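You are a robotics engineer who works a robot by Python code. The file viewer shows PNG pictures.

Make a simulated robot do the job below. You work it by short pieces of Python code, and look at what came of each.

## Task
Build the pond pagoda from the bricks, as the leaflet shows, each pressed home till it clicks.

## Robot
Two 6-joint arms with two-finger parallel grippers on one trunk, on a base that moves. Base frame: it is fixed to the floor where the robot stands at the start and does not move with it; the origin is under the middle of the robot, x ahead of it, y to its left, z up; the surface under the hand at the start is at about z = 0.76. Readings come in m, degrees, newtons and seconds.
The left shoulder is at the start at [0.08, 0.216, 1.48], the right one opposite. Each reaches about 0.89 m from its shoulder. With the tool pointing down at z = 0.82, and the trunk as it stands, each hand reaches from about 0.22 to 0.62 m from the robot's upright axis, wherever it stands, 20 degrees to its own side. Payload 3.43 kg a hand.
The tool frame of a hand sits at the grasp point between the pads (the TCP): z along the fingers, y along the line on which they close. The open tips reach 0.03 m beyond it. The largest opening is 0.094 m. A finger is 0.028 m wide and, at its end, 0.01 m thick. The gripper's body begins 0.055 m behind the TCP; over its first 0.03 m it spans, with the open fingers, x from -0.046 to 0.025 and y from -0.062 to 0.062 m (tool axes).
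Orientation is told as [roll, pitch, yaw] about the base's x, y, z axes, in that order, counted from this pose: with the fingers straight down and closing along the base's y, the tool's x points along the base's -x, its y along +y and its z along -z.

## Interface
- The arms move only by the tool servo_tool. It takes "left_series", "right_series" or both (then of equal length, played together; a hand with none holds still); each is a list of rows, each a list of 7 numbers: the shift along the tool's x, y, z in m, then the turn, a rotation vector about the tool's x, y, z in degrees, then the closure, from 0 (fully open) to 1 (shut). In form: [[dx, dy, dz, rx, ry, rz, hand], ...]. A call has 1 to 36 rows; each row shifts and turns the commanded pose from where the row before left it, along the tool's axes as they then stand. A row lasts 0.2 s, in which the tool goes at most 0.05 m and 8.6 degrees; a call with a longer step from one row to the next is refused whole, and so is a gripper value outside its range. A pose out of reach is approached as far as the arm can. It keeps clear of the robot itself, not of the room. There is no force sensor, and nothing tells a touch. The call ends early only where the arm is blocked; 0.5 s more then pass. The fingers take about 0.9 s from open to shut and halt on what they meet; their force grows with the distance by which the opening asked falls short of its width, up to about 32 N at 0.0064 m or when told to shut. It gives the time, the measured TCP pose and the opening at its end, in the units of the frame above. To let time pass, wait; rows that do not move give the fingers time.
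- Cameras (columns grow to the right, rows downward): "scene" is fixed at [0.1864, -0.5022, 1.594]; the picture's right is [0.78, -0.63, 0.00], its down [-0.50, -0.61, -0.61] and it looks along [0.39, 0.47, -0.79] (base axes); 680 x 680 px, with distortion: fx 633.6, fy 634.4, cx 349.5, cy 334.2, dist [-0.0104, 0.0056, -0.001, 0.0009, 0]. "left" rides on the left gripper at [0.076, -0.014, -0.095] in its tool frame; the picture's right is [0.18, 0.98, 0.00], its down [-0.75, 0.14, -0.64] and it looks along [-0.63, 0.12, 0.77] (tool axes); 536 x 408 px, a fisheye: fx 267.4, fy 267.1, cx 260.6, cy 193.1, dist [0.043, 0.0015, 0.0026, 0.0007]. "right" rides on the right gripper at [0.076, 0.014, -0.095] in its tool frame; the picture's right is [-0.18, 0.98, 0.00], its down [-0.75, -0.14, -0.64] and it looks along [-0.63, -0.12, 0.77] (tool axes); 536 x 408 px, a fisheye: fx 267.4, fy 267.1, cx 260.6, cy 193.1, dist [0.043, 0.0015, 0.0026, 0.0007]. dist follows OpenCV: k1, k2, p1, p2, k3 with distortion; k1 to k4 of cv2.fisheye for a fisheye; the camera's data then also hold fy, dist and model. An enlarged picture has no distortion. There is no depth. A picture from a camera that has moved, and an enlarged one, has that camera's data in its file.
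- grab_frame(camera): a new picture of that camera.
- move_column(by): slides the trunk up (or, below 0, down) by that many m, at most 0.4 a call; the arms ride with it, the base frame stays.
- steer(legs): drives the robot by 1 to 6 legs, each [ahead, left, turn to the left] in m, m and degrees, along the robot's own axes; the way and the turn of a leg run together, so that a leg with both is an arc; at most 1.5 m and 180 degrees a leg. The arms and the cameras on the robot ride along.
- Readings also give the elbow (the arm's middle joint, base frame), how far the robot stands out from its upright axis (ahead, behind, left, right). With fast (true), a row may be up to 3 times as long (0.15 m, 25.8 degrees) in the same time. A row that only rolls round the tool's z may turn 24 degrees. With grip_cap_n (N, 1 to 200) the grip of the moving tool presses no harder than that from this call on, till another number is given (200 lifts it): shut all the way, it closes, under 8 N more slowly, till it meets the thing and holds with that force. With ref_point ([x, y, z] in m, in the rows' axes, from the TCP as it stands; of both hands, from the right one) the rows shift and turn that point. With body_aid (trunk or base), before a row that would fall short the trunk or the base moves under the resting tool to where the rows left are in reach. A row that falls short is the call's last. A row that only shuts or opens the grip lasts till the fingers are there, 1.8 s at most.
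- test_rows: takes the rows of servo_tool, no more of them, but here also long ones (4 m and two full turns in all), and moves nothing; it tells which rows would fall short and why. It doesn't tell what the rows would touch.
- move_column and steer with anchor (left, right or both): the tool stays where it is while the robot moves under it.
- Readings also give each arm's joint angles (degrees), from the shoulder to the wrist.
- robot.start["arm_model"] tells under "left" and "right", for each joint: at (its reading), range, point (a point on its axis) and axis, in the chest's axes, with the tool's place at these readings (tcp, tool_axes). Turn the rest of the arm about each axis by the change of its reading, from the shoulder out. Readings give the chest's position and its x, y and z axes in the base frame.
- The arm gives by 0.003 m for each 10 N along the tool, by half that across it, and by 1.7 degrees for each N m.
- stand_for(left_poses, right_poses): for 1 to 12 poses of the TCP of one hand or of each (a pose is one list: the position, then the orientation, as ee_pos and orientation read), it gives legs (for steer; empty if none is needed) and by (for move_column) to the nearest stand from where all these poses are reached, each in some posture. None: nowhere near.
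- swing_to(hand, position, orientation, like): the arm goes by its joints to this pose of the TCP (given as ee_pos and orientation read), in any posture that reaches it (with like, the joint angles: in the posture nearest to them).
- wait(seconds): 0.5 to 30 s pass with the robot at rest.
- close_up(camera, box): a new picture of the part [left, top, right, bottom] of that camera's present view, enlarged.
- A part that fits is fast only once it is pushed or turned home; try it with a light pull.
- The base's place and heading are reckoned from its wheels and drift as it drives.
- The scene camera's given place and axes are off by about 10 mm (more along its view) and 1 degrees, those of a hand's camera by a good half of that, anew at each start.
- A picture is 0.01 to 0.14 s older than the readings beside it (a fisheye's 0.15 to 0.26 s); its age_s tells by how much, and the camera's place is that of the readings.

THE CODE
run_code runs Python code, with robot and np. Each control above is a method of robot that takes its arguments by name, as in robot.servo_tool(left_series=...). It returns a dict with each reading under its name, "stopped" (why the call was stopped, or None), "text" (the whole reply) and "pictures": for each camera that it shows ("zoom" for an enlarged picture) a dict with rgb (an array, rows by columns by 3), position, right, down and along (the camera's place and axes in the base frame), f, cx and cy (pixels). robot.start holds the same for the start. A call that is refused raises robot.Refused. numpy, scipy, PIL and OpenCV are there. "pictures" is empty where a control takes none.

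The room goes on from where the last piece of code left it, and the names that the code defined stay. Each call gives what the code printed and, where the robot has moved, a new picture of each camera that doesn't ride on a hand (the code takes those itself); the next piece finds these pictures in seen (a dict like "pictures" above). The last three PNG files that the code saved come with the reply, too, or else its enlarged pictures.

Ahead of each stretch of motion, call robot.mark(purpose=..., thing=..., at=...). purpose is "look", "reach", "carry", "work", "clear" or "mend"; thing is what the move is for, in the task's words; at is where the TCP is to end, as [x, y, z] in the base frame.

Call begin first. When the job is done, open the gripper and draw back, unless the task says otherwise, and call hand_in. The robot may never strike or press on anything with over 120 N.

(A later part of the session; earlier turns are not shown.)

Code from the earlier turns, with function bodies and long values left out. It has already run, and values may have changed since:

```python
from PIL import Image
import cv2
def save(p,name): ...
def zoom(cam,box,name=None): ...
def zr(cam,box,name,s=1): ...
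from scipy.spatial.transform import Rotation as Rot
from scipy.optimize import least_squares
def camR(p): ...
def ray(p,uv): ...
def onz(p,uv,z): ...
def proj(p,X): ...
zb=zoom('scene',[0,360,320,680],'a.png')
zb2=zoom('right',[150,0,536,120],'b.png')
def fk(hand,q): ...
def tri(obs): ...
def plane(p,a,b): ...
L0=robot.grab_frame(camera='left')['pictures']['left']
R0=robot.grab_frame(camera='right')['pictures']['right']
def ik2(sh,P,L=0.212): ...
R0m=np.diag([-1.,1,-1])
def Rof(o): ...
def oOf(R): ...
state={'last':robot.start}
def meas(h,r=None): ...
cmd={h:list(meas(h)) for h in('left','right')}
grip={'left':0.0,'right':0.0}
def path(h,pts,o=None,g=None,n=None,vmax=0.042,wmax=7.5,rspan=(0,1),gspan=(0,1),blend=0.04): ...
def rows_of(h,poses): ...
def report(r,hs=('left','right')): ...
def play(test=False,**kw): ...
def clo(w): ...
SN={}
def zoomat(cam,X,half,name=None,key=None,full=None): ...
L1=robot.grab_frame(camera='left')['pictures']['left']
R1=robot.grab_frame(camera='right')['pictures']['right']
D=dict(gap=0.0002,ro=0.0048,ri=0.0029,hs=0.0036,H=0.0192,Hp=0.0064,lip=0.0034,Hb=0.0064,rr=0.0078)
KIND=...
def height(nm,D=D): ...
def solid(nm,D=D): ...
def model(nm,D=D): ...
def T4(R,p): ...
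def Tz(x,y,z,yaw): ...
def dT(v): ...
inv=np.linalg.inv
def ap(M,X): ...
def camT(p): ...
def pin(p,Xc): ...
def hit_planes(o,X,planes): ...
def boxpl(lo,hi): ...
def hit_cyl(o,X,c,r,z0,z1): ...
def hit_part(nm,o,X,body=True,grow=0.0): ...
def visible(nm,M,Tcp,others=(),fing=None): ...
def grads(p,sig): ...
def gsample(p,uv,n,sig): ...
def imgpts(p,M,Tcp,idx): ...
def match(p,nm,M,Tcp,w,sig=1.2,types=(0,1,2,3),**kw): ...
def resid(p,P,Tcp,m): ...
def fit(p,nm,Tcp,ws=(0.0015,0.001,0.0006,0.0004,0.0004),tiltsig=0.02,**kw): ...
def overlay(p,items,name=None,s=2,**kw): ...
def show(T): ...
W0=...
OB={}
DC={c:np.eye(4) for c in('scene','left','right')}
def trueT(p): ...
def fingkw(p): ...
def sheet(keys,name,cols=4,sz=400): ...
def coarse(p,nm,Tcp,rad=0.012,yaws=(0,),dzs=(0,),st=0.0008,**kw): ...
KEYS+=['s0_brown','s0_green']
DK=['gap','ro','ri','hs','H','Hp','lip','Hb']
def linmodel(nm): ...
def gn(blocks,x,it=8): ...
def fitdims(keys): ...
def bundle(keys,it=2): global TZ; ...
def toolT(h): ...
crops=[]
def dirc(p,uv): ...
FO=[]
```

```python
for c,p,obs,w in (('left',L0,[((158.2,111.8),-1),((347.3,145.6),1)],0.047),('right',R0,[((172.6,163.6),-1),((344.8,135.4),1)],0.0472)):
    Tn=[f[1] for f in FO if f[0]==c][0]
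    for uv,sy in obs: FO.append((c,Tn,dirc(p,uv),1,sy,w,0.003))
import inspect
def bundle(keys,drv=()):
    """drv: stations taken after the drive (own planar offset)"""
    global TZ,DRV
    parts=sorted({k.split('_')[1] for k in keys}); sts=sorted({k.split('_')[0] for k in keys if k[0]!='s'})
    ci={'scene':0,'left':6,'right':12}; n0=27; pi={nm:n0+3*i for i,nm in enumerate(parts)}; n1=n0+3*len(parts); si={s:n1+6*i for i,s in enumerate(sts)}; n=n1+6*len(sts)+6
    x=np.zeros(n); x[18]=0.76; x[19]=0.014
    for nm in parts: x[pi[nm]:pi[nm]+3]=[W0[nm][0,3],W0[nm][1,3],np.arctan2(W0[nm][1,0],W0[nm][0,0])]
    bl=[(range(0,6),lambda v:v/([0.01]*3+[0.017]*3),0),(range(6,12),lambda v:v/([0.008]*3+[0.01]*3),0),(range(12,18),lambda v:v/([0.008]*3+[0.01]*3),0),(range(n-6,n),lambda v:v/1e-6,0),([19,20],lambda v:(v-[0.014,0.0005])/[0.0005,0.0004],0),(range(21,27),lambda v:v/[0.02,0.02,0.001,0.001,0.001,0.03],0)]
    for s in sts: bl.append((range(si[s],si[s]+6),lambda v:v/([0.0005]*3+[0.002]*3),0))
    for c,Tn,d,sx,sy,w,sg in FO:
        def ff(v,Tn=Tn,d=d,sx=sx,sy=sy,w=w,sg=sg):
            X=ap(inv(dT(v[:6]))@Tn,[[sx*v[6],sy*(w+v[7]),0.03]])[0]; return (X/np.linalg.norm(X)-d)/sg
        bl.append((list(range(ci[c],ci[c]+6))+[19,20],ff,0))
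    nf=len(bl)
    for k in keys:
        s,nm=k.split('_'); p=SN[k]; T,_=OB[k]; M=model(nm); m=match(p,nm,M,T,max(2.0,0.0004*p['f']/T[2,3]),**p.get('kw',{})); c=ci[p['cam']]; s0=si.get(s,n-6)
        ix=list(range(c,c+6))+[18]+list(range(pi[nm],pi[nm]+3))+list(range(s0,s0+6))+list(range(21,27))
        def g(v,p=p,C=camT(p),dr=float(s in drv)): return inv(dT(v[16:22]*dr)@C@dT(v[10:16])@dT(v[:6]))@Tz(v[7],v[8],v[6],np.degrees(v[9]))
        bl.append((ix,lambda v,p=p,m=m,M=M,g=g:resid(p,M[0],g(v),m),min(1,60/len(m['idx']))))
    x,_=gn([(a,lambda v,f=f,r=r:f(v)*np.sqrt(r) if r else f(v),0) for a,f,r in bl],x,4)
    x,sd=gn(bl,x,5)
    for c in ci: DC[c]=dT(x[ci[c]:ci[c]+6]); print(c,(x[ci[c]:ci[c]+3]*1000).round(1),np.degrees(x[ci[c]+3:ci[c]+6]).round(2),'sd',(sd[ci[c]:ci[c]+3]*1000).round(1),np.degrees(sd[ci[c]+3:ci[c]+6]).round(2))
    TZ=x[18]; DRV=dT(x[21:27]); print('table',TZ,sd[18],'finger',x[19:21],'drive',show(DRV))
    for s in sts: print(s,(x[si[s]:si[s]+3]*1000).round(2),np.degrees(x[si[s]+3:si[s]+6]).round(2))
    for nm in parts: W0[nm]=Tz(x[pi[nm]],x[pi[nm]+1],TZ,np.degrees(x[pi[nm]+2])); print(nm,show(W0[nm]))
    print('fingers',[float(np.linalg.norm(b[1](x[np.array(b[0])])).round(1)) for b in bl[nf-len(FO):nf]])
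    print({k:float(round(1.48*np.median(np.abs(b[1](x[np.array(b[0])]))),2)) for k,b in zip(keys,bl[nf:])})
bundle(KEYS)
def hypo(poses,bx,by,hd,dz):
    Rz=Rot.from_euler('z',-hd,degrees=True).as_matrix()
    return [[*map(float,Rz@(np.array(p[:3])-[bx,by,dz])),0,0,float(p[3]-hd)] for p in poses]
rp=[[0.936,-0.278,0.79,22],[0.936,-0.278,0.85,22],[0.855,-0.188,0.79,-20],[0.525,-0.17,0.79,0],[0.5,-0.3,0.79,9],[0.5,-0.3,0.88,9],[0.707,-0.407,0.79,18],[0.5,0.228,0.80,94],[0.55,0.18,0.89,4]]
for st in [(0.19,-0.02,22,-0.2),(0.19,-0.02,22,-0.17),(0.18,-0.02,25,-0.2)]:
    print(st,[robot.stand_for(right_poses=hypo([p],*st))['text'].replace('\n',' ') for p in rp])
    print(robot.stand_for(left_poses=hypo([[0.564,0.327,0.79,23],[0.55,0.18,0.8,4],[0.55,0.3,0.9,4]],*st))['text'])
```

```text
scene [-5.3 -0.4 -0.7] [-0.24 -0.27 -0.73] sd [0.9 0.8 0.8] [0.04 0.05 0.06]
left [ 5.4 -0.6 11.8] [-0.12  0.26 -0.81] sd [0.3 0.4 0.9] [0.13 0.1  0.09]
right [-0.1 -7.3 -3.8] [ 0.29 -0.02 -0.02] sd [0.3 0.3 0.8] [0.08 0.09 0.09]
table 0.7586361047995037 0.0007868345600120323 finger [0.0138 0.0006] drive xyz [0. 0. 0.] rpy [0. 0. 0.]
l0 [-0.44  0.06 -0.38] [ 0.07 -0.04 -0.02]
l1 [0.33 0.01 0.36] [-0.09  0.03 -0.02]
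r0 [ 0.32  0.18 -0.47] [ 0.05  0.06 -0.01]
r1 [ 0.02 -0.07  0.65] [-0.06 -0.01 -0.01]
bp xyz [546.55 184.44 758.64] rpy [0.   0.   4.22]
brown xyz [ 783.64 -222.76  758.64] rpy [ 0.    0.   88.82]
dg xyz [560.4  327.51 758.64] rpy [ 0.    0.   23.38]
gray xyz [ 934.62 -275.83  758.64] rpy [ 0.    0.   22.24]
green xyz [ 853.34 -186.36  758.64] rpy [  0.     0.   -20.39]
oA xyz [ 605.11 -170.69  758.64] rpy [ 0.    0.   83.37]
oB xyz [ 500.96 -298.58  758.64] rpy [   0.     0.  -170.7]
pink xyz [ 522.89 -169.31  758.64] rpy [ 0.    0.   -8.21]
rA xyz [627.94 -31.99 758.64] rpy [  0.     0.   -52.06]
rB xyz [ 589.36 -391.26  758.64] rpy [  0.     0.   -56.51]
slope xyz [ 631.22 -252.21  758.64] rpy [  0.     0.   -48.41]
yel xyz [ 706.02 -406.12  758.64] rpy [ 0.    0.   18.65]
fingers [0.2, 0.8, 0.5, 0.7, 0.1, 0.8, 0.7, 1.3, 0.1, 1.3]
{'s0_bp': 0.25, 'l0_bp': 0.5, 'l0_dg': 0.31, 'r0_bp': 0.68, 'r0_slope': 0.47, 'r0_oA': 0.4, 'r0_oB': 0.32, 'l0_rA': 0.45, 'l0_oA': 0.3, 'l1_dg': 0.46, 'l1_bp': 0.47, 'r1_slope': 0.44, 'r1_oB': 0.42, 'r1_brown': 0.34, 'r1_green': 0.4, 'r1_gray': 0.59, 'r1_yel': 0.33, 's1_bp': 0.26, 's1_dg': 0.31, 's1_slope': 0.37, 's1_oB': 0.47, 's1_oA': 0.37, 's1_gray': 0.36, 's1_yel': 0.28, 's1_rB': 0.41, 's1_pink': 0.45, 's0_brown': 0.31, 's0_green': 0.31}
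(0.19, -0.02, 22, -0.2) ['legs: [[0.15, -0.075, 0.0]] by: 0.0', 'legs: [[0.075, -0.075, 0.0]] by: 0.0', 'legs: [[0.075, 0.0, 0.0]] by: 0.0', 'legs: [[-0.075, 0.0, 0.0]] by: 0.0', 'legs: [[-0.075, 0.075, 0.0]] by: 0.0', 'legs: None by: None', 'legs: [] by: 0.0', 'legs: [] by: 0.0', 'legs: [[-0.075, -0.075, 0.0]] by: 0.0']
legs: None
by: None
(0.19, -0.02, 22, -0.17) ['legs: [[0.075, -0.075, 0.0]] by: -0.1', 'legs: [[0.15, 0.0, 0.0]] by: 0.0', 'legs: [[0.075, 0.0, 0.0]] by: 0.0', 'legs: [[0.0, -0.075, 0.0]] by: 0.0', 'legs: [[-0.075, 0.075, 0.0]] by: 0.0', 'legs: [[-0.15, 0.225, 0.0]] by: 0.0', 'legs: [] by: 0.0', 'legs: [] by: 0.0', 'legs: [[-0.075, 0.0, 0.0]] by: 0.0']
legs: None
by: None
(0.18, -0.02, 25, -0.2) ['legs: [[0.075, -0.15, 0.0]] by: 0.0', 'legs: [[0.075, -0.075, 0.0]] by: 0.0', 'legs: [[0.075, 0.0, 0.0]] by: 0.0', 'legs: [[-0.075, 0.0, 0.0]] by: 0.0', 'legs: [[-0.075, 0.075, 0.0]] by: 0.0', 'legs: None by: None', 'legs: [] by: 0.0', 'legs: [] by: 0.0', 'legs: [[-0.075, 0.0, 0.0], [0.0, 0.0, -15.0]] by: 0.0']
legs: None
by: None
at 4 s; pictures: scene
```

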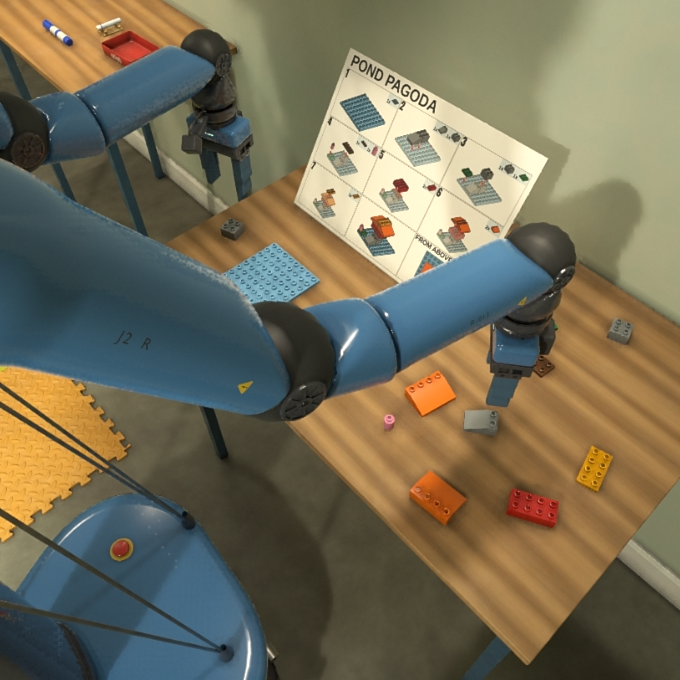

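```python
def tst(h,poses):
    ps=[(np.array(p[:3]),Rof(p[3:]),0.4) for p in poses]
    return robot.test_rows(**{h+'_series':rows_of(h,ps)})['text'].replace('\n',' ')
for st in [(0.19,-0.02,22,-0.2)]:
    for p in rp: print(p,np.round(hypo([p],*st)[0],3),tst('right',hypo([p],*st)))
    for p in [[0.564,0.327,0.79,23],[0.55,0.18,0.8,4],[0.55,0.3,0.9,4]]: print(p,np.round(hypo([p],*st)[0],3),tst('left',hypo([p],*st)))
```

```text
[0.936, -0.278, 0.79, 22] [ 0.595 -0.519  0.99   0.     0.     0.   ] every row is in reach
[0.936, -0.278, 0.85, 22] [ 0.595 -0.519  1.05   0.     0.     0.   ] every row is in reach
[0.855, -0.188, 0.79, -20] [  0.554  -0.405   0.99    0.      0.    -42.   ] every row is in reach
[0.525, -0.17, 0.79, 0] [  0.254  -0.265   0.99    0.      0.    -22.   ] right hand would fall short: row 1 (row 1: the arm would meet the robot's body; short by 0.013 m and 1.0 degrees; no clear posture reaches the last pose from here; it does with the base -0.071 m ahead and 0.071 to the left; it does with the tool turned by [-14.0, 6.0, 0.0] degrees about the base axes; with body_aid the robot looks for a place from which the rows are in reach)
[0.5, -0.3, 0.79, 9] [  0.183  -0.376   0.99    0.      0.    -13.   ] right hand would fall short: row 1 (row 1: the arm would meet the robot's body; short by 0.14 m and 10.0 degrees; no clear posture reaches the last pose from here; it does with the base 0.0 m ahead and 0.1 to the left; with body_aid the robot looks for a place from which the rows are in reach)
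[0.5, -0.3, 0.88, 9] [  0.183  -0.376   1.08    0.      0.    -13.   ] right hand would fall short: row 1 (row 1: joint 5 at its end (1 is at the shoulder); short by 0.187 m and 13.0 degrees; no clear posture reaches the last pose from here; it does with the base -0.45 m ahead and 0.0 to the left; with body_aid the robot looks for a place from which the rows are in reach)
[0.707, -0.407, 0.79, 18] [ 0.334 -0.552  0.99   0.     0.    -4.   ] every row is in reach
[0.5, 0.228, 0.8, 94] [ 0.38   0.114  1.     0.     0.    72.   ] every row is in reach
[0.55, 0.18, 0.89, 4] [  0.409   0.051   1.09    0.      0.    -18.   ] right hand would fall short: row 1 (row 1: joint 5 at its end (1 is at the shoulder); short by 0.122 m and 8.0 degrees; no clear posture reaches the last pose from here; it does with the base -0.2 m ahead and 0.0 to the left; it does with the tool turned by [14.0, -5.0, 0.0] degrees about the base axes; with body_aid the robot looks for a place from which the rows are in reach)
[0.564, 0.327, 0.79, 23] [0.477 0.182 0.99  0.    0.    1.   ] every row is in reach
[0.55, 0.18, 0.8, 4] [  0.409   0.051   1.      0.      0.    -18.   ] every row is in reach
[0.55, 0.3, 0.9, 4] [  0.454   0.162   1.1     0.      0.    -18.   ] left hand would fall short: row 1 (row 1: joint 5 at its end (1 is at the shoulder); short by 0.094 m and 14.0 degrees; no clear posture reaches the last pose from here; it does with the base -0.141 m ahead and 0.141 to the left; it does with the tool turned by [-5.0, -14.0, 0.0] degrees about the base axes; with body_aid the robot looks for a place from which the rows are in reach)
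at 4 s; pictures: scene
```

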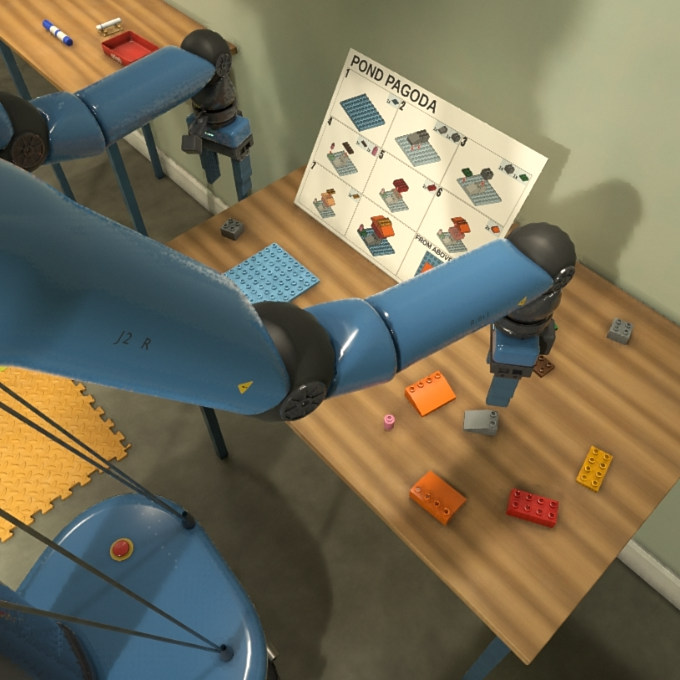

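```python
import time
t0=time.time()
RPs={'gray':[0.935,-0.276,0.791,22],'grayH':[0.93,-0.276,0.83,22],'green':[0.853,-0.186,0.789,-20],'brown':[0.784,-0.223,0.789,0],'slope':[0.635,-0.257,0.79,-48],'pink':[0.523,-0.169,0.79,0],'pinkH':[0.523,-0.169,0.85,0],'oB':[0.495,-0.3,0.79,9],'oBH':[0.495,-0.3,0.85,9],'yel':[0.706,-0.406,0.789,18],'corner':[0.495,0.228,0.795,94],'bp85':[0.547,0.184,0.85,4],'bp92':[0.547,0.184,0.92,94]}
def ok(h,p,st): return 'every row' in tst(h,hypo([p],*st))
for bx,by,hd in [(0.19,0.0,10),(0.17,0.0,20)]:
    for dz in (-0.08,-0.14,-0.2,-0.24):
        print((bx,by,hd,dz),'fail:',[k for k,p in RPs.items() if not ok('right',p,(bx,by,hd,dz))],round(time.time()-t0))
```

```text
(0.19, 0.0, 10, -0.08) fail: ['gray', 'grayH', 'oB', 'oBH', 'corner'] 2
(0.19, 0.0, 10, -0.14) fail: ['gray', 'grayH', 'oB', 'oBH', 'corner', 'bp92'] 5
(0.19, 0.0, 10, -0.2) fail: ['gray', 'pinkH', 'oB', 'oBH', 'corner', 'bp85', 'bp92'] 7
(0.19, 0.0, 10, -0.24) fail: ['slope', 'pink', 'pinkH', 'oB', 'oBH', 'corner', 'bp85', 'bp92'] 11
(0.17, 0.0, 20, -0.08) fail: ['gray', 'grayH', 'pink', 'pinkH', 'oB', 'oBH'] 14
(0.17, 0.0, 20, -0.14) fail: ['gray', 'grayH', 'pink', 'pinkH', 'oB', 'oBH', 'bp92'] 16
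(0.17, 0.0, 20, -0.2) fail: ['gray', 'pink', 'pinkH', 'oB', 'oBH', 'bp85', 'bp92'] 19
(0.17, 0.0, 20, -0.24) fail: ['slope', 'pink', 'pinkH', 'oB', 'oBH', 'bp85', 'bp92'] 22
at 4 s; pictures: scene
```

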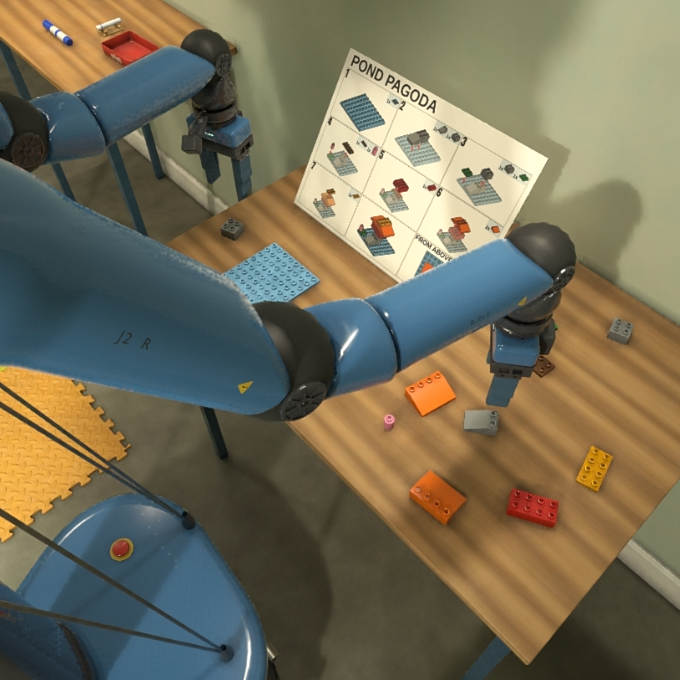

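```python
st=(0,0,0,-0.17)
for p in ([0.635,-0.257,0.79,-48],[0.632,-0.257,0.91,-48],[0.515,0.182,0.78,4],[0.515,0.182,0.85,4],[0.55,0.0,0.86,-20]): print(p,tst('right',hypo([p],*st))[:150])
for p in ([0.56,0.327,0.79,23],[0.57,0.326,0.9,23],[0.547,0.184,0.78,4],[0.547,0.184,0.86,4],[0.48,0.38,0.87,20]): print(p,tst('left',hypo([p],*st))[:150])
F={'gray':[0.935,-0.276,0.791,22],'grayH':[0.93,-0.276,0.84,22],'green':[0.853,-0.186,0.789,-20],'green2':[0.853,-0.186,0.789,70],'brown':[0.784,-0.223,0.789,0],'via':[0.65,-0.17,0.86,20],'corner':[0.495,0.228,0.78,94],'cornerH':[0.495,0.228,0.84,94],'bp86':[0.547,0.184,0.865,4],'slopeP':[0.515,0.182,0.78,4],'slopeH':[0.515,0.182,0.85,4]}
for st in [(0.185,-0.03,30,-0.17),(0.18,-0.06,35,-0.17),(0.175,-0.08,40,-0.16),(0.175,-0.08,40,-0.15)]:
    print(st,'fail:',[k for k,p in F.items() if not ok('right',p,st)])
N={'pink':[0.523,-0.169,0.79,0],'pinkH':[0.523,-0.169,0.86,0],'oB':[0.495,-0.3,0.79,9],'oBH':[0.495,-0.3,0.87,9],'rB':[0.589,-0.391,0.79,33],'yel':[0.706,-0.406,0.789,18],'corner':[0.487,0.236,0.79,4],'bp92':[0.547,0.184,0.92,94]}
for st in [(0.03,-0.03,30,-0.1),(0.03,-0.06,35,-0.1),(0.02,-0.08,40,-0.1),(0.03,-0.08,25,-0.1)]:
    print(st,'fail:',[k for k,p in N.items() if not ok('right',p,st)])
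zb2['cam']='right'; zb['cam']='scene'
def fixp(p):
    T=trueT(p); q={k:v for k,v in p.items()}; q['position']=T[:3,3]; q['right'],q['down'],q['along']=T[:3,:3].T; return q
print('edge',onz(fixp(zb2),[[0,365],[200,308],[400,248]],TZ))
for A_,B_ in [(([470,612],[0,518]),([97,160],[87,0])),(([470,610],[208,452]),([98,160],[98,0])),(([393,328],[50,88]),([212,178],[305,0])),(([390,332],[100,150]),([215,176],[338,0]))]:
    n1,d1=plane(fixp(zb),*A_); n2,d2=plane(fixp(zb2),*B_)
    print([np.linalg.solve(np.array([n1,n2,[0,0,1]]),[d1,d2,z]) for z in (0.3,0.66,0.76)])
```

```text
[0.635, -0.257, 0.79, -48] every row is in reach
[0.632, -0.257, 0.91, -48] every row is in reach
[0.515, 0.182, 0.78, 4] every row is in reach
[0.515, 0.182, 0.85, 4] every row is in reach
[0.55, 0.0, 0.86, -20] every row is in reach
[0.56, 0.327, 0.79, 23] every row is in reach
[0.57, 0.326, 0.9, 23] every row is in reach
[0.547, 0.184, 0.78, 4] every row is in reach
[0.547, 0.184, 0.86, 4] every row is in reach
[0.48, 0.38, 0.87, 20] every row is in reach
(0.185, -0.03, 30, -0.17) fail: ['via', 'bp86']
(0.18, -0.06, 35, -0.17) fail: ['via', 'bp86']
(0.175, -0.08, 40, -0.16) fail: ['via']
(0.175, -0.08, 40, -0.15) fail: []
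(0.03, -0.03, 30, -0.1) fail: []
(0.03, -0.06, 35, -0.1) fail: []
(0.02, -0.08, 40, -0.1) fail: []
(0.03, -0.08, 25, -0.1) fail: []
edge [[ 0.4267 -0.3622  0.7586]
 [ 0.4048 -0.0605  0.7586]
 [ 0.3858  0.1579  0.7586]]
[array([ 0.1591, -0.1606,  0.3   ]), array([ 0.0729, -0.1499,  0.66  ]), array([ 0.0489, -0.147 ,  0.76  ])]
[array([ 0.1576, -0.1589,  0.3   ]), array([ 0.1134, -0.1406,  0.66  ]), array([ 0.1011, -0.1355,  0.76  ])]
[array([0.2336, 0.1051, 0.3   ]), array([0.1825, 0.0461, 0.66  ]), array([0.1684, 0.0297, 0.76  ])]
[array([0.2241, 0.1178, 0.3   ]), array([0.142 , 0.1278, 0.66  ]), array([0.1191, 0.1306, 0.76  ])]
at 4 s; pictures: scene
```

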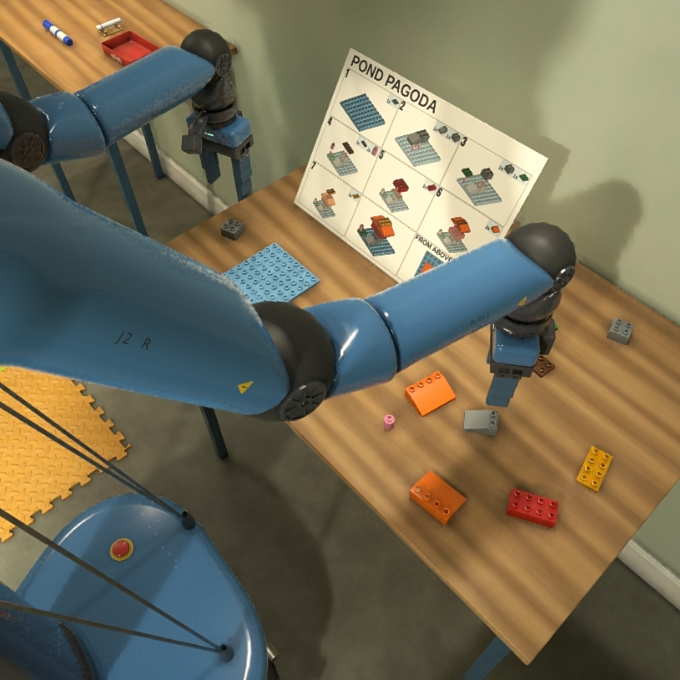

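```python
print(tst('right',hypo([[0.515,0.182,0.775,4]],0,0,0,-0.16))[:200])
robot.mark(purpose='reach',thing='grey 2x2 brick and grey slope',at=[0.57,0.326,0.90])
r=robot.move_column(by=-0.16,anchor='both'); report(r); print(r['text'])
def snap(cam,st,nm,half=None,Wg=None,rad=0.003,name=None,dofit=True,kw=None,full=None,ctr=None,tiltsig=0.02):
    """enlarge on part nm at its expected pose, fit it, give its pose in the base frame"""
    Wg=W0[nm] if Wg is None else Wg; k,nx,ny=KIND[nm]; half=half or max(0.028,0.0085*np.hypot(nx,ny)+0.006)
    full=full or robot.grab_frame(camera=cam)['pictures'][cam]
    X=ap(Wg,[[0,0,height(nm)*0.7] if ctr is None else ctr])[0]; X=ap(camT(full)@inv(DC[cam])@inv(camT(full)),[X])[0]
    key=st+'_'+nm; p=zoomat(cam,X,half,key=key,full=full); kw=dict(kw or {})
    if 'others' in kw: kw['others']=[(n,inv(trueT(p))@T) for n,T in kw['others']]
    if cam!='scene': kw['fing']=(inv(trueT(p))@toolT(cam),state['last'][cam+'_gripper_width'])
    p['kw']=kw; T=inv(trueT(p))@Wg
    if rad: T=coarse(p,nm,T,rad=rad,st=0.0005,**kw)
    T,m=fit(p,nm,T,tiltsig=tiltsig,**kw); OB[key]=(T,m); Wm=trueT(p)@T
    print(key,show(Wm),'| vs expected',show(inv(Wg)@Wm),'n',len(m['idx']),'rms',round(m['rms'],2))
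    if name: overlay(p,[(nm,T)]+kw.get('others',[]),name,s=1.5,fing=kw.get('fing'))
    return Wm
a=snap('left','l2','dg',name='a.png'); b=snap('right','r2','slope',name='b.png')
```

```text
every row is in reach
left t 6.6 pos [0.571  0.3248 0.9015] ori [-0.1, -0.1, 22.9] w 0.056 err mm [ 1.  -1.2  1.5] cmd ori [ 0.  0. 23.] q [13.3, 23.2, 0.0, 94.9, 0.5, -116.4, 10.0]
right t 6.6 pos [ 0.6308 -0.2557  0.9119] ori [-0.1, 0.0, -46.7] w 0.0561 err mm [-1.2  1.3  1.9] cmd ori [  0.   0. -47.] q [4.5, 31.3, 0.0, 83.5, 0.0, -113.4, 42.3]
clock: 6.6
left_ee_pos: [0.571, 0.3248, 0.9015]
left_orientation: [-0.1, -0.1, 22.9]
left_gripper_width: 0.056
left_joint angles: [13.3, 23.2, 0.0, 94.9, 0.5, -116.4, 10.0]
left_elbow: [0.2506, 0.2552, 1.0027]
right_ee_pos: [0.6308, -0.2557, 0.9119]
right_orientation: [-0.1, 0.0, -46.7]
right_gripper_width: 0.0561
right_joint angles: [4.5, 31.3, 0.0, 83.5, 0.0, -113.4, 42.3]
right_elbow: [0.301, -0.2312, 1.031]
trunk travel left (down, up): [-0.651, 0.189]
robot x, y, heading: [0.0046, 0.0031, 0.2]
stands out: [0.682, 0.335, 0.379, 0.308]
chest position: [0.0343, 0.0005, 1.3225]
chest axes: [[0.9997, 0.0, -0.0253], [0.0, 1.0, 0.0], [0.0253, 0.0, 0.9997]]
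l2_dg xyz [560.3  327.76 758.1 ] rpy [-0.1   0.57 23.27] | vs expected xyz [ 0.01  0.27 -0.54] rpy [-0.1   0.57 -0.11] n 290 rms 0.39
r2_slope xyz [ 632.81 -252.63  759.28] rpy [  0.39   0.33 -48.25] | vs expected xyz [1.37 0.91 0.64] rpy [0.39 0.33 0.16] n 194 rms 0.48
at 7 s; pictures: scene, a.png, b.png
```

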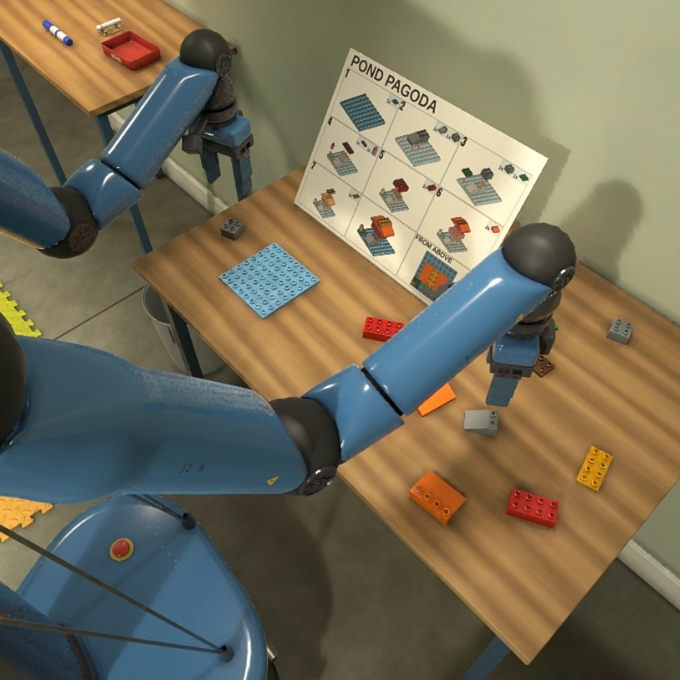

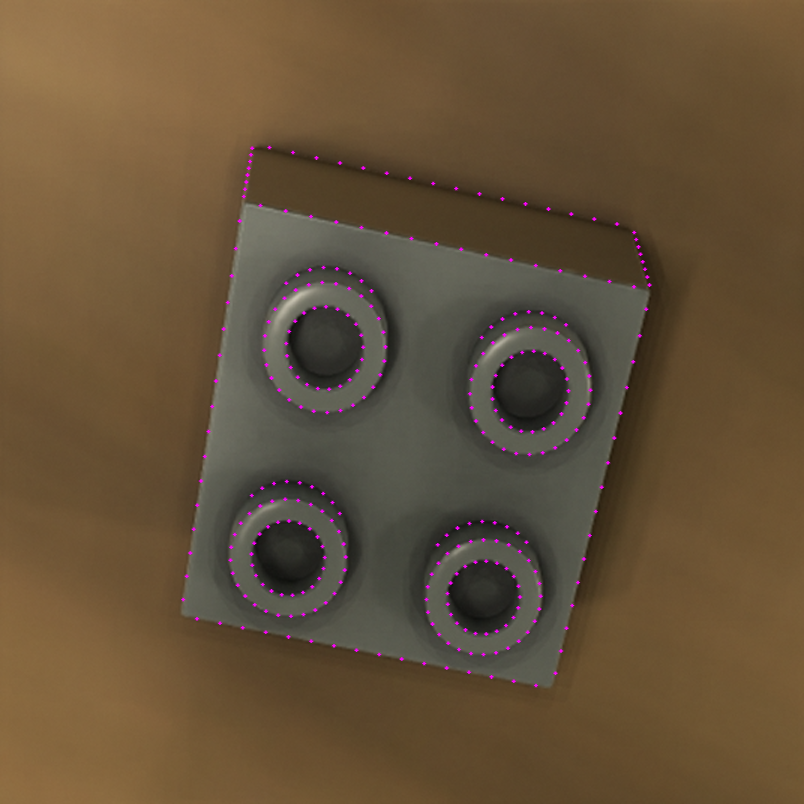

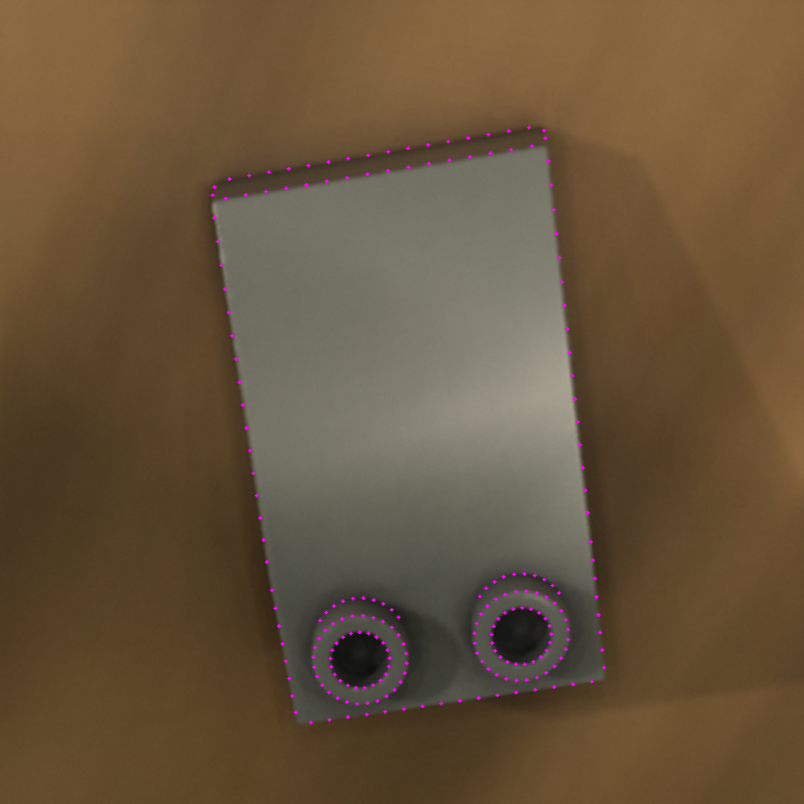

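```python
zoomat('scene',[0.56,0.185,0.77],0.1,key='s2_bp'); 
T,m=fit(SN['s2_bp'],'bp',inv(trueT(SN['s2_bp']))@W0['bp']); OB['s2_bp']=(T,m); print(show(trueT(SN['s2_bp'])@T))
FLIP=T4(R0m,[0,0,0])
def yawof(T): return np.degrees(np.arctan2(T[1,0],T[0,0]))
def flat(T,z=None): return Tz(T[0,3],T[1,3],T[2,3] if z is None else z,yawof(T))
def graspT(Wp,tip,dx=0,dy=0,turn=0): return flat(Wp)@Tz(dx,dy,tip+0.03,turn)@FLIP
def tocmd(h,Tt,level=True):
    """commanded pose that brings the tool (as now read) to Tt"""
    Tm=toolT(h); p=cmd[h][0]+(Tt[:3,3]-Tm[:3,3]); R=Tt[:3,:3]@Tm[:3,:3].T@cmd[h][1]
    if level: R=Rof([*LEV[h],oOf(R)[2]])
    return p,R
LEV={'left':[0,0],'right':[0,0]}
pL,RL=tocmd('left',graspT(a,0.0075)); pR,RR=tocmd('right',graspT(b,0.007,dx=0.002))
print(pL,oOf(RL),pR,oOf(RR))
robot.mark(purpose='reach',thing='grey 2x2 brick and grey slope',at=[float(x) for x in pL])
r=play(left=path('left',[pL+[0,0,0.04],pL],RL,clo(0.046),n=6,rspan=(0,0.6)),right=path('right',[pR+[0,0,0.04],pR],RR,clo(0.046),n=6,rspan=(0,0.6)))
a3=snap('left','l3','dg',name='a.png',half=0.035); b3=snap('right','r3','slope',name='b.png',half=0.04)
print('in tool',show(FLIP@inv(toolT('left'))@a3),show(FLIP@inv(toolT('right'))@b3))
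```

```text
xyz [546.49 184.28 758.84] rpy [ 0.03 -0.01  4.23]
[0.5593 0.329  0.7941] [ 0.      0.     23.3748] [ 0.6353 -0.2554  0.7944] [  0.      0.    -48.551]
left t 9.3 pos [0.559  0.3279 0.7962] ori [0.0, -0.2, 23.5] w 0.0461 err mm [-0.3 -1.1  2.1] cmd ori [ 0.    0.   23.37] q [13.9, 18.0, 0.0, 83.0, 0.4, -99.4, 9.6]
right t 9.3 pos [ 0.6358 -0.2545  0.7953] ori [-0.5, 0.6, -48.3] w 0.0461 err mm [0.5 0.9 0.9] cmd ori [  0.     0.   -48.55] q [4.3, 30.0, 0.0, 64.4, 0.1, -93.6, 44.1]
l3_dg xyz [560.14 327.13 758.03] rpy [ 0.1   0.4  23.55] | vs expected xyz [-0.39 -0.24 -0.61] rpy [0.1  0.4  0.16] n 276 rms 0.47
r3_slope xyz [ 628.63 -252.63  758.28] rpy [  0.04   1.35 -48.43] | vs expected xyz [-1.4  -2.21 -0.35] rpy [ 0.04  1.35 -0.02] n 188 rms 0.47
in tool xyz [  0.6   -1.16 -38.18] rpy [0.1  0.6  0.05] xyz [ -5.77  -3.79 -37.11] rpy [ 0.54  0.75 -0.13]
at 9 s; pictures: scene, a.png, b.png
```

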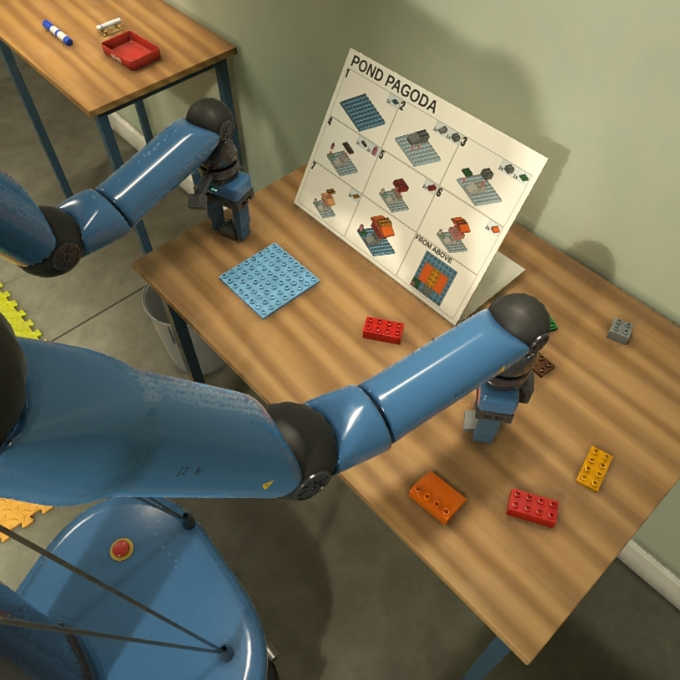

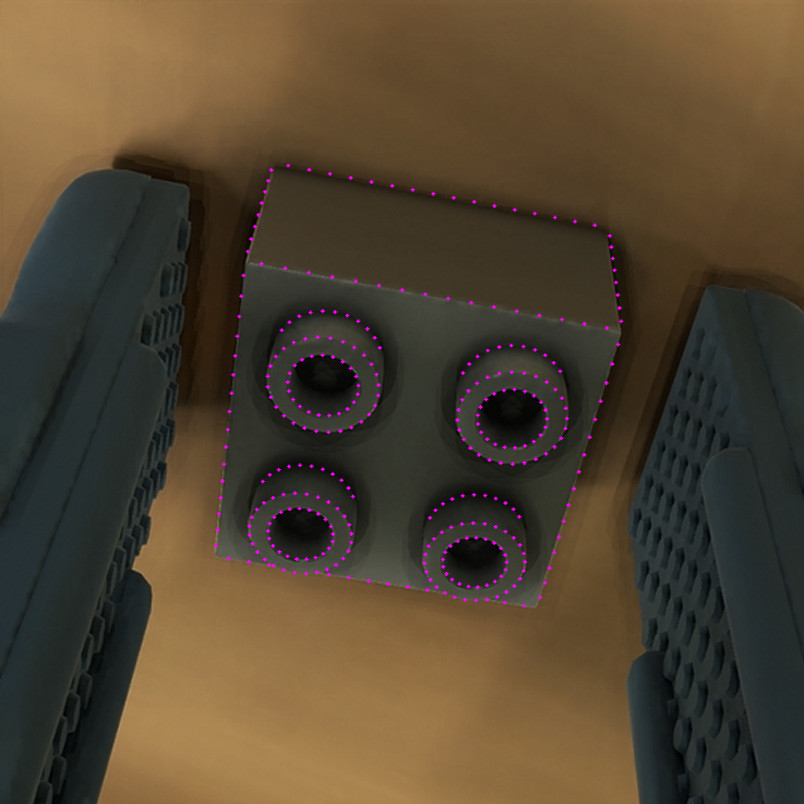

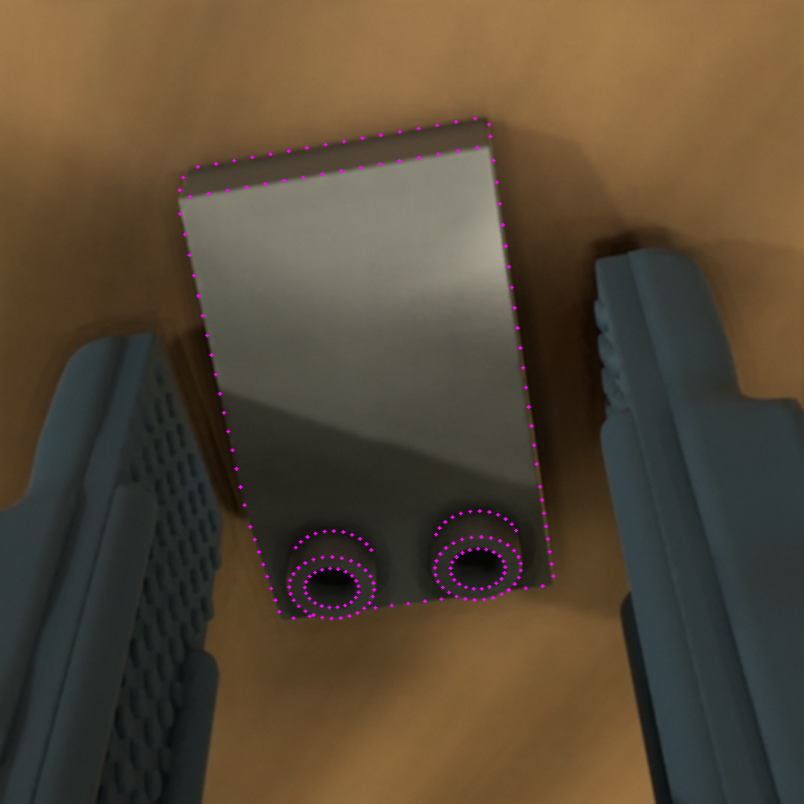

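```python
def hold(h,g,n=1): return [(cmd[h][0].copy(),cmd[h][1].copy(),g)]*n
def closeon(h,Wp,dz=0.0,dx=None):
    q=FLIP@inv(toolT(h))@Wp; d=(toolT(h)@FLIP)[:3,:3]@[0 if dx is None else q[0,3]+dx,q[1,3],0]; d[2]=dz
    p=cmd[h][0]+d; return [(p,cmd[h][1].copy(),grip[h]),(p,cmd[h][1].copy(),1.0)]
robot.mark(purpose='reach',thing='grey 2x2 brick and grey slope',at=[float(x) for x in cmd['left'][0]])
r=play(left=closeon('left',a3),right=closeon('right',b3,dx=0.004))
HB,HH,HP=0.0064,0.0192,0.0064
# places on the baseplate (x away from the robot, y to the left)
PL={'dg':Tz(0,0,HB,0),'slope':Tz(-0.040,0,HB,0),'gray':Tz(0,0,HB+HH,0),'green':Tz(-0.048,0.048,HB,0),'pink':Tz(-0.056,0.056,HB+HP,0),'brown':Tz(0,0,HB+2*HH,90),
    'rA':Tz(0,0.016,HB+2*HH+HP,0),'rB':Tz(0,-0.016,HB+2*HH+HP,0),'oA':Tz(0,0.024,HB+3*HH+HP,-90),'oB':Tz(0,-0.024,HB+3*HH+HP,90),'yel':Tz(0,0,HB+4*HH+HP,0)}
a4=snap('left','l4','dg',Wg=a3,half=0.03,name='a.png'); b4=snap('right','r4','slope',Wg=b3,half=0.036,rad=0.005,name='b.png')
INH={'left':inv(toolT('left'))@a4,'right':inv(toolT('right'))@b4}
for h in INH: print(h,'in tool',show(FLIP@INH[h]))
```

```text
left t 10.4 pos [0.559  0.325  0.7957] ori [0.0, -0.2, 23.4] w 0.0301 err mm [-0.8 -2.9  1.6] cmd ori [ 0.    0.   23.37] q [13.7, 18.1, 0.0, 82.9, 0.3, -99.5, 9.8]
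right t 10.4 pos [ 0.6301 -0.2567  0.7955] ori [-0.3, 0.2, -48.2] w 0.0305 err mm [-1.2 -0.1  1.1] cmd ori [  0.     0.   -48.55] q [4.5, 29.0, 0.0, 66.2, 0.0, -94.2, 43.9]
l4_dg xyz [561.15 326.97 759.36] rpy [-0.05  0.39 23.39] | vs expected xyz [ 0.85 -0.55  1.35] rpy [-0.14 -0.01 -0.15] n 233 rms 0.5
r4_slope xyz [ 625.71 -254.68  759.27] rpy [  0.18   1.3  -47.84] | vs expected xyz [-0.43 -3.55  0.98] rpy [ 0.13 -0.05  0.59] n 146 rms 0.75
left in tool xyz [  2.63   0.96 -36.35] rpy [-0.05  0.59 -0.01]
right in tool xyz [ -4.3   -1.74 -36.26] rpy [0.48 1.1  0.36]
at 10 s; pictures: scene, a.png, b.png
```

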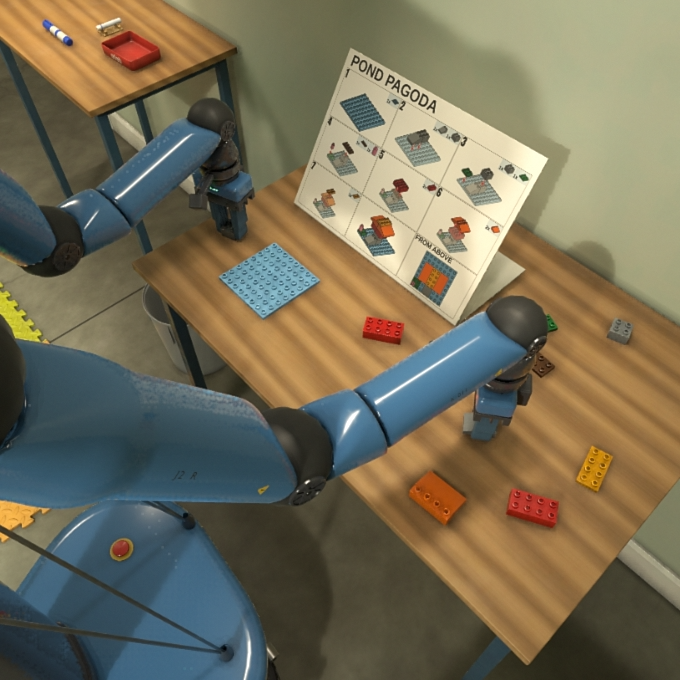

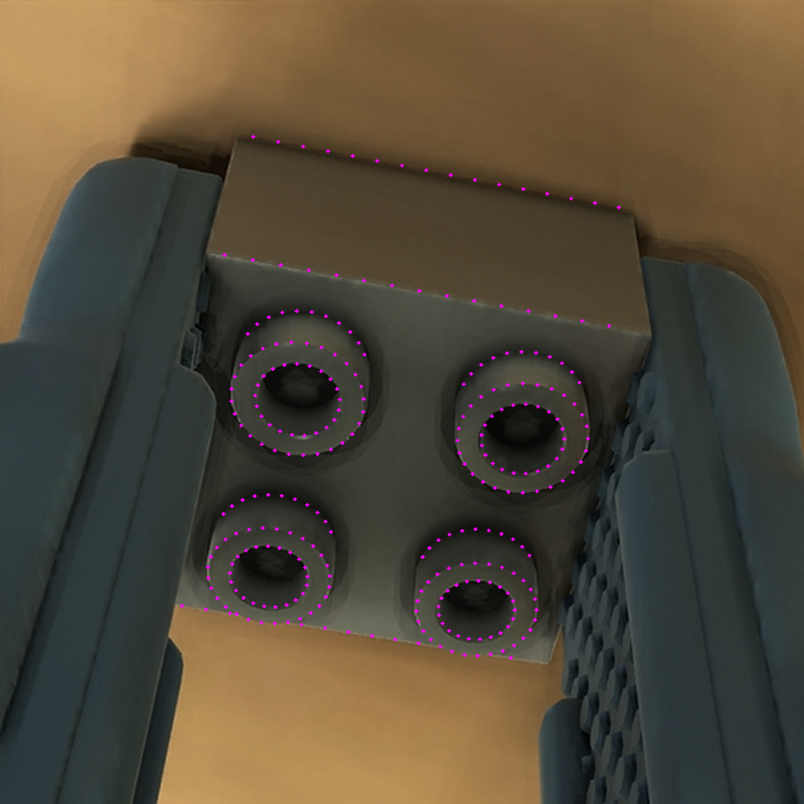

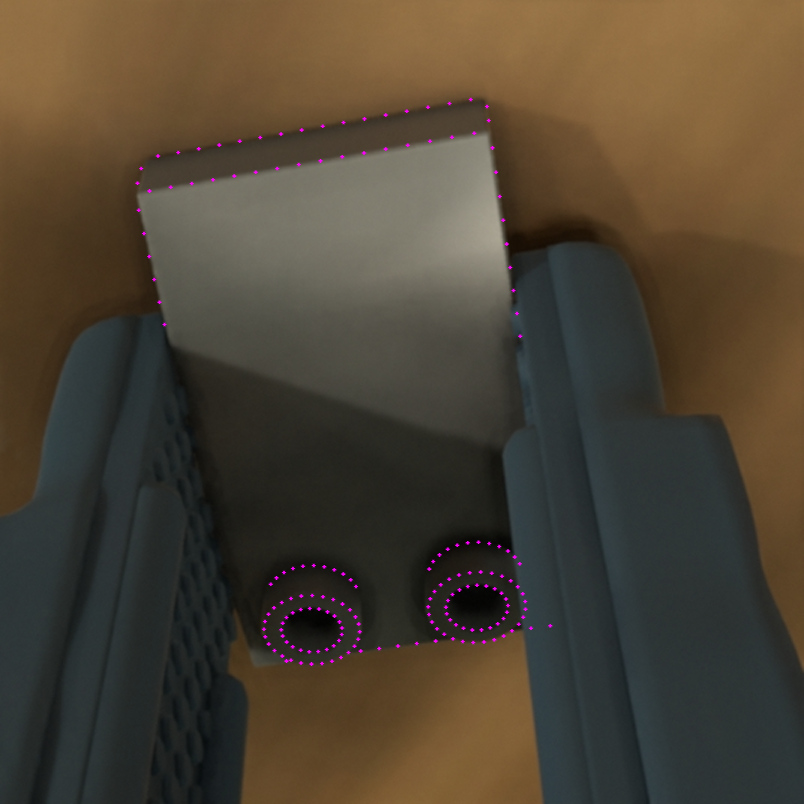

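```python
for k,p in SN.items():
    if 'tool' in p and k.split('_')[1] in('dg','slope','fing'):
        M=inv(T4(p['tool'][1],p['tool'][0]))@camT(p); print(k,show(M),p.get('age_s'))
for c in('left','right'):
    for i in range(2):
        r=robot.grab_frame(camera=c); p=r['pictures'][c]; print(c,show(camT(p)),[k for k in r if k!='pictures'],r['text'][:100])
```

```text
l0_dg xyz [ 75.32 -14.37 -95.11] rpy [-40.01  -0.02  79.39] 0.193
r0_slope xyz [ 75.06  13.73 -92.81] rpy [-39.89  -0.07 100.6 ] 0.223
l1_dg xyz [ 75.2  -14.95 -95.32] rpy [-39.84  -0.07  79.39] 0.187
r1_slope xyz [ 75.01  14.1  -94.03] rpy [-39.83  -0.03 100.52] 0.217
l1_fing xyz [ 75.2  -14.95 -95.32] rpy [-39.84  -0.07  79.39] 0.187
r1_fing xyz [ 75.01  14.1  -94.03] rpy [-39.83  -0.03 100.52] 0.217
l2_dg xyz [ 75.7  -14.26 -95.01] rpy [-39.89  -0.03  79.32] 0.189
r2_slope xyz [ 74.34  13.69 -93.72] rpy [-39.93   0.   100.68] 0.219
l3_dg xyz [ 75.82 -14.87 -93.27] rpy [-39.91  -0.12  79.33] 0.171
r3_slope xyz [ 76.55  11.47 -93.11] rpy [-40.09   0.04 100.71] 0.201
l4_dg xyz [ 74.05 -14.01 -95.36] rpy [-39.93  -0.14  79.37] 0.186
r4_slope xyz [ 76.71  12.8  -94.  ] rpy [-39.95  -0.16 100.75] 0.216
left xyz [496.3 282.6 890.8] rpy [139.87   0.17 124.03] ['stopped', 'text', 'taken'] taken
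left xyz [496.3 282.6 890.8] rpy [139.87   0.17 124.03] ['stopped', 'text', 'taken'] taken
right xyz [ 589.1 -190.9  889.7] rpy [140.19   0.49  31.05] ['stopped', 'text', 'taken'] taken
right xyz [ 589.1 -190.9  889.7] rpy [140.19   0.49  31.05] ['stopped', 'text', 'taken'] taken
at 10 s; pictures: none, as the robot has not moved
```

```python
MN={'left':T4(Rot.from_euler('xyz',[-39.92,-0.05,79.37],degrees=True).as_matrix(),[0.0757,-0.014,-0.0947]),'right':T4(Rot.from_euler('xyz',[-39.92,-0.0,100.63],degrees=True).as_matrix(),[0.0757,0.014,-0.0947])}
FO=[(c,inv(MN[c]),d,sx,sy,w,sg) for c,Tn,d,sx,sy,w,sg in FO]
KEYS2=KEYS+['l2_dg','r2_slope','l3_dg','r3_slope','s2_bp']
_gn=gn
def gn(bl,x,it=8):
    bl=[(a,(lambda v:v/([0.001]*3+[0.0012]*3)),r) if (isinstance(a,range) and len(a)==6 and a[0]>=27 and a[-1]<len(x)-6 and r==0) else (a,f,r) for a,f,r in bl]
    return _gn(bl,x,it)
bundle(KEYS2); gn=_gn
MT={c:MN[c]@DC[c] for c in MN}
for c,k in(('left','l4_dg'),('right','r4_slope')): print(show(FLIP@MT[c]@OB[k][0]))
```

```text
scene [-5.6 -0.3 -0.6] [-0.24 -0.21 -0.66] sd [1.1 0.8 0.8] [0.03 0.05 0.06]
left [ 4.5 -0.6 11.5] [-0.29  0.18 -0.78] sd [0.2 0.4 0.9] [0.09 0.08 0.07]
right [ 0.2 -7.4 -3.5] [ 0.28 -0.07  0.05] sd [0.2 0.3 0.9] [0.05 0.07 0.07]
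table 0.758543450190108 0.000828753185853964 finger [0.0138 0.0007] drive xyz [0. 0. 0.] rpy [0. 0. 0.]
l0 [-0.32 -0.61 -0.38] [ 0.05 -0.01  0.02]
l1 [ 0.55 -0.03  0.96] [-0.02  0.01 -0.02]
l2 [-0.12 -0.19 -0.25] [-0.02  0.01 -0.02]
l3 [0.32 0.51 0.31] [-0.02 -0.    0.01]
r0 [ 0.02  0.4  -0.59] [ 0.06  0.02 -0.01]
r1 [-0.46  0.38  0.8 ] [-0.05 -0.02 -0.  ]
r2 [-1.4  -0.96 -0.25] [ 0.01 -0.03 -0.02]
r3 [ 1.87  1.18 -0.03] [-0.03  0.02  0.03]
bp xyz [547.33 183.9  758.54] rpy [0.   0.   4.13]
brown xyz [ 783.78 -223.59  758.54] rpy [ 0.    0.   88.73]
dg xyz [561.37 326.95 758.54] rpy [ 0.   0.  23.3]
gray xyz [ 934.67 -276.89  758.54] rpy [ 0.    0.   22.15]
green xyz [ 853.53 -187.3   758.54] rpy [  0.     0.   -20.47]
oA xyz [ 605.33 -171.25  758.54] rpy [ 0.    0.   83.26]
oB xyz [ 500.99 -298.98  758.54] rpy [   0.      0.   -170.79]
pink xyz [ 523.12 -169.75  758.54] rpy [ 0.    0.   -8.25]
rA xyz [628.39 -32.7  758.54] rpy [  0.     0.   -52.17]
rB xyz [ 589.25 -391.77  758.54] rpy [  0.     0.   -56.59]
slope xyz [ 631.32 -252.81  758.54] rpy [  0.     0.   -48.46]
yel xyz [ 705.88 -406.82  758.54] rpy [ 0.    0.   18.57]
fingers [0.6, 0.6, 0.5, 0.3, 0.4, 1.0, 0.5, 1.5, 0.5, 1.0]
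{'s0_bp': 0.25, 'l0_bp': 0.52, 'l0_dg': 0.3, 'r0_bp': 0.68, 'r0_slope': 0.49, 'r0_oA': 0.43, 'r0_oB': 0.34, 'l0_rA': 0.42, 'l0_oA': 0.3, 'l1_dg': 0.45, 'l1_bp': 0.46, 'r1_slope': 0.44, 'r1_oB': 0.43, 'r1_brown': 0.34, 'r1_green': 0.41, 'r1_gray': 0.59, 'r1_yel': 0.33, 's1_bp': 0.25, 's1_dg': 0.29, 's1_slope': 0.36, 's1_oB': 0.47, 's1_oA': 0.38, 's1_gray': 0.36, 's1_yel': 0.29, 's1_rB': 0.42, 's1_pink': 0.45, 's0_brown': 0.31, 's0_green': 0.32, 'l2_dg': 0.47, 'r2_slope': 0.46, 'l3_dg': 0.45, 'r3_slope': 0.84, 's2_bp': 0.22}
xyz [  1.28   0.12 -36.55] rpy [ 0.02  0.45 -0.08]
xyz [ -3.06   0.21 -35.86] rpy [0.65 1.08 0.41]
at 10 s; pictures: none, as the robot has not moved
```

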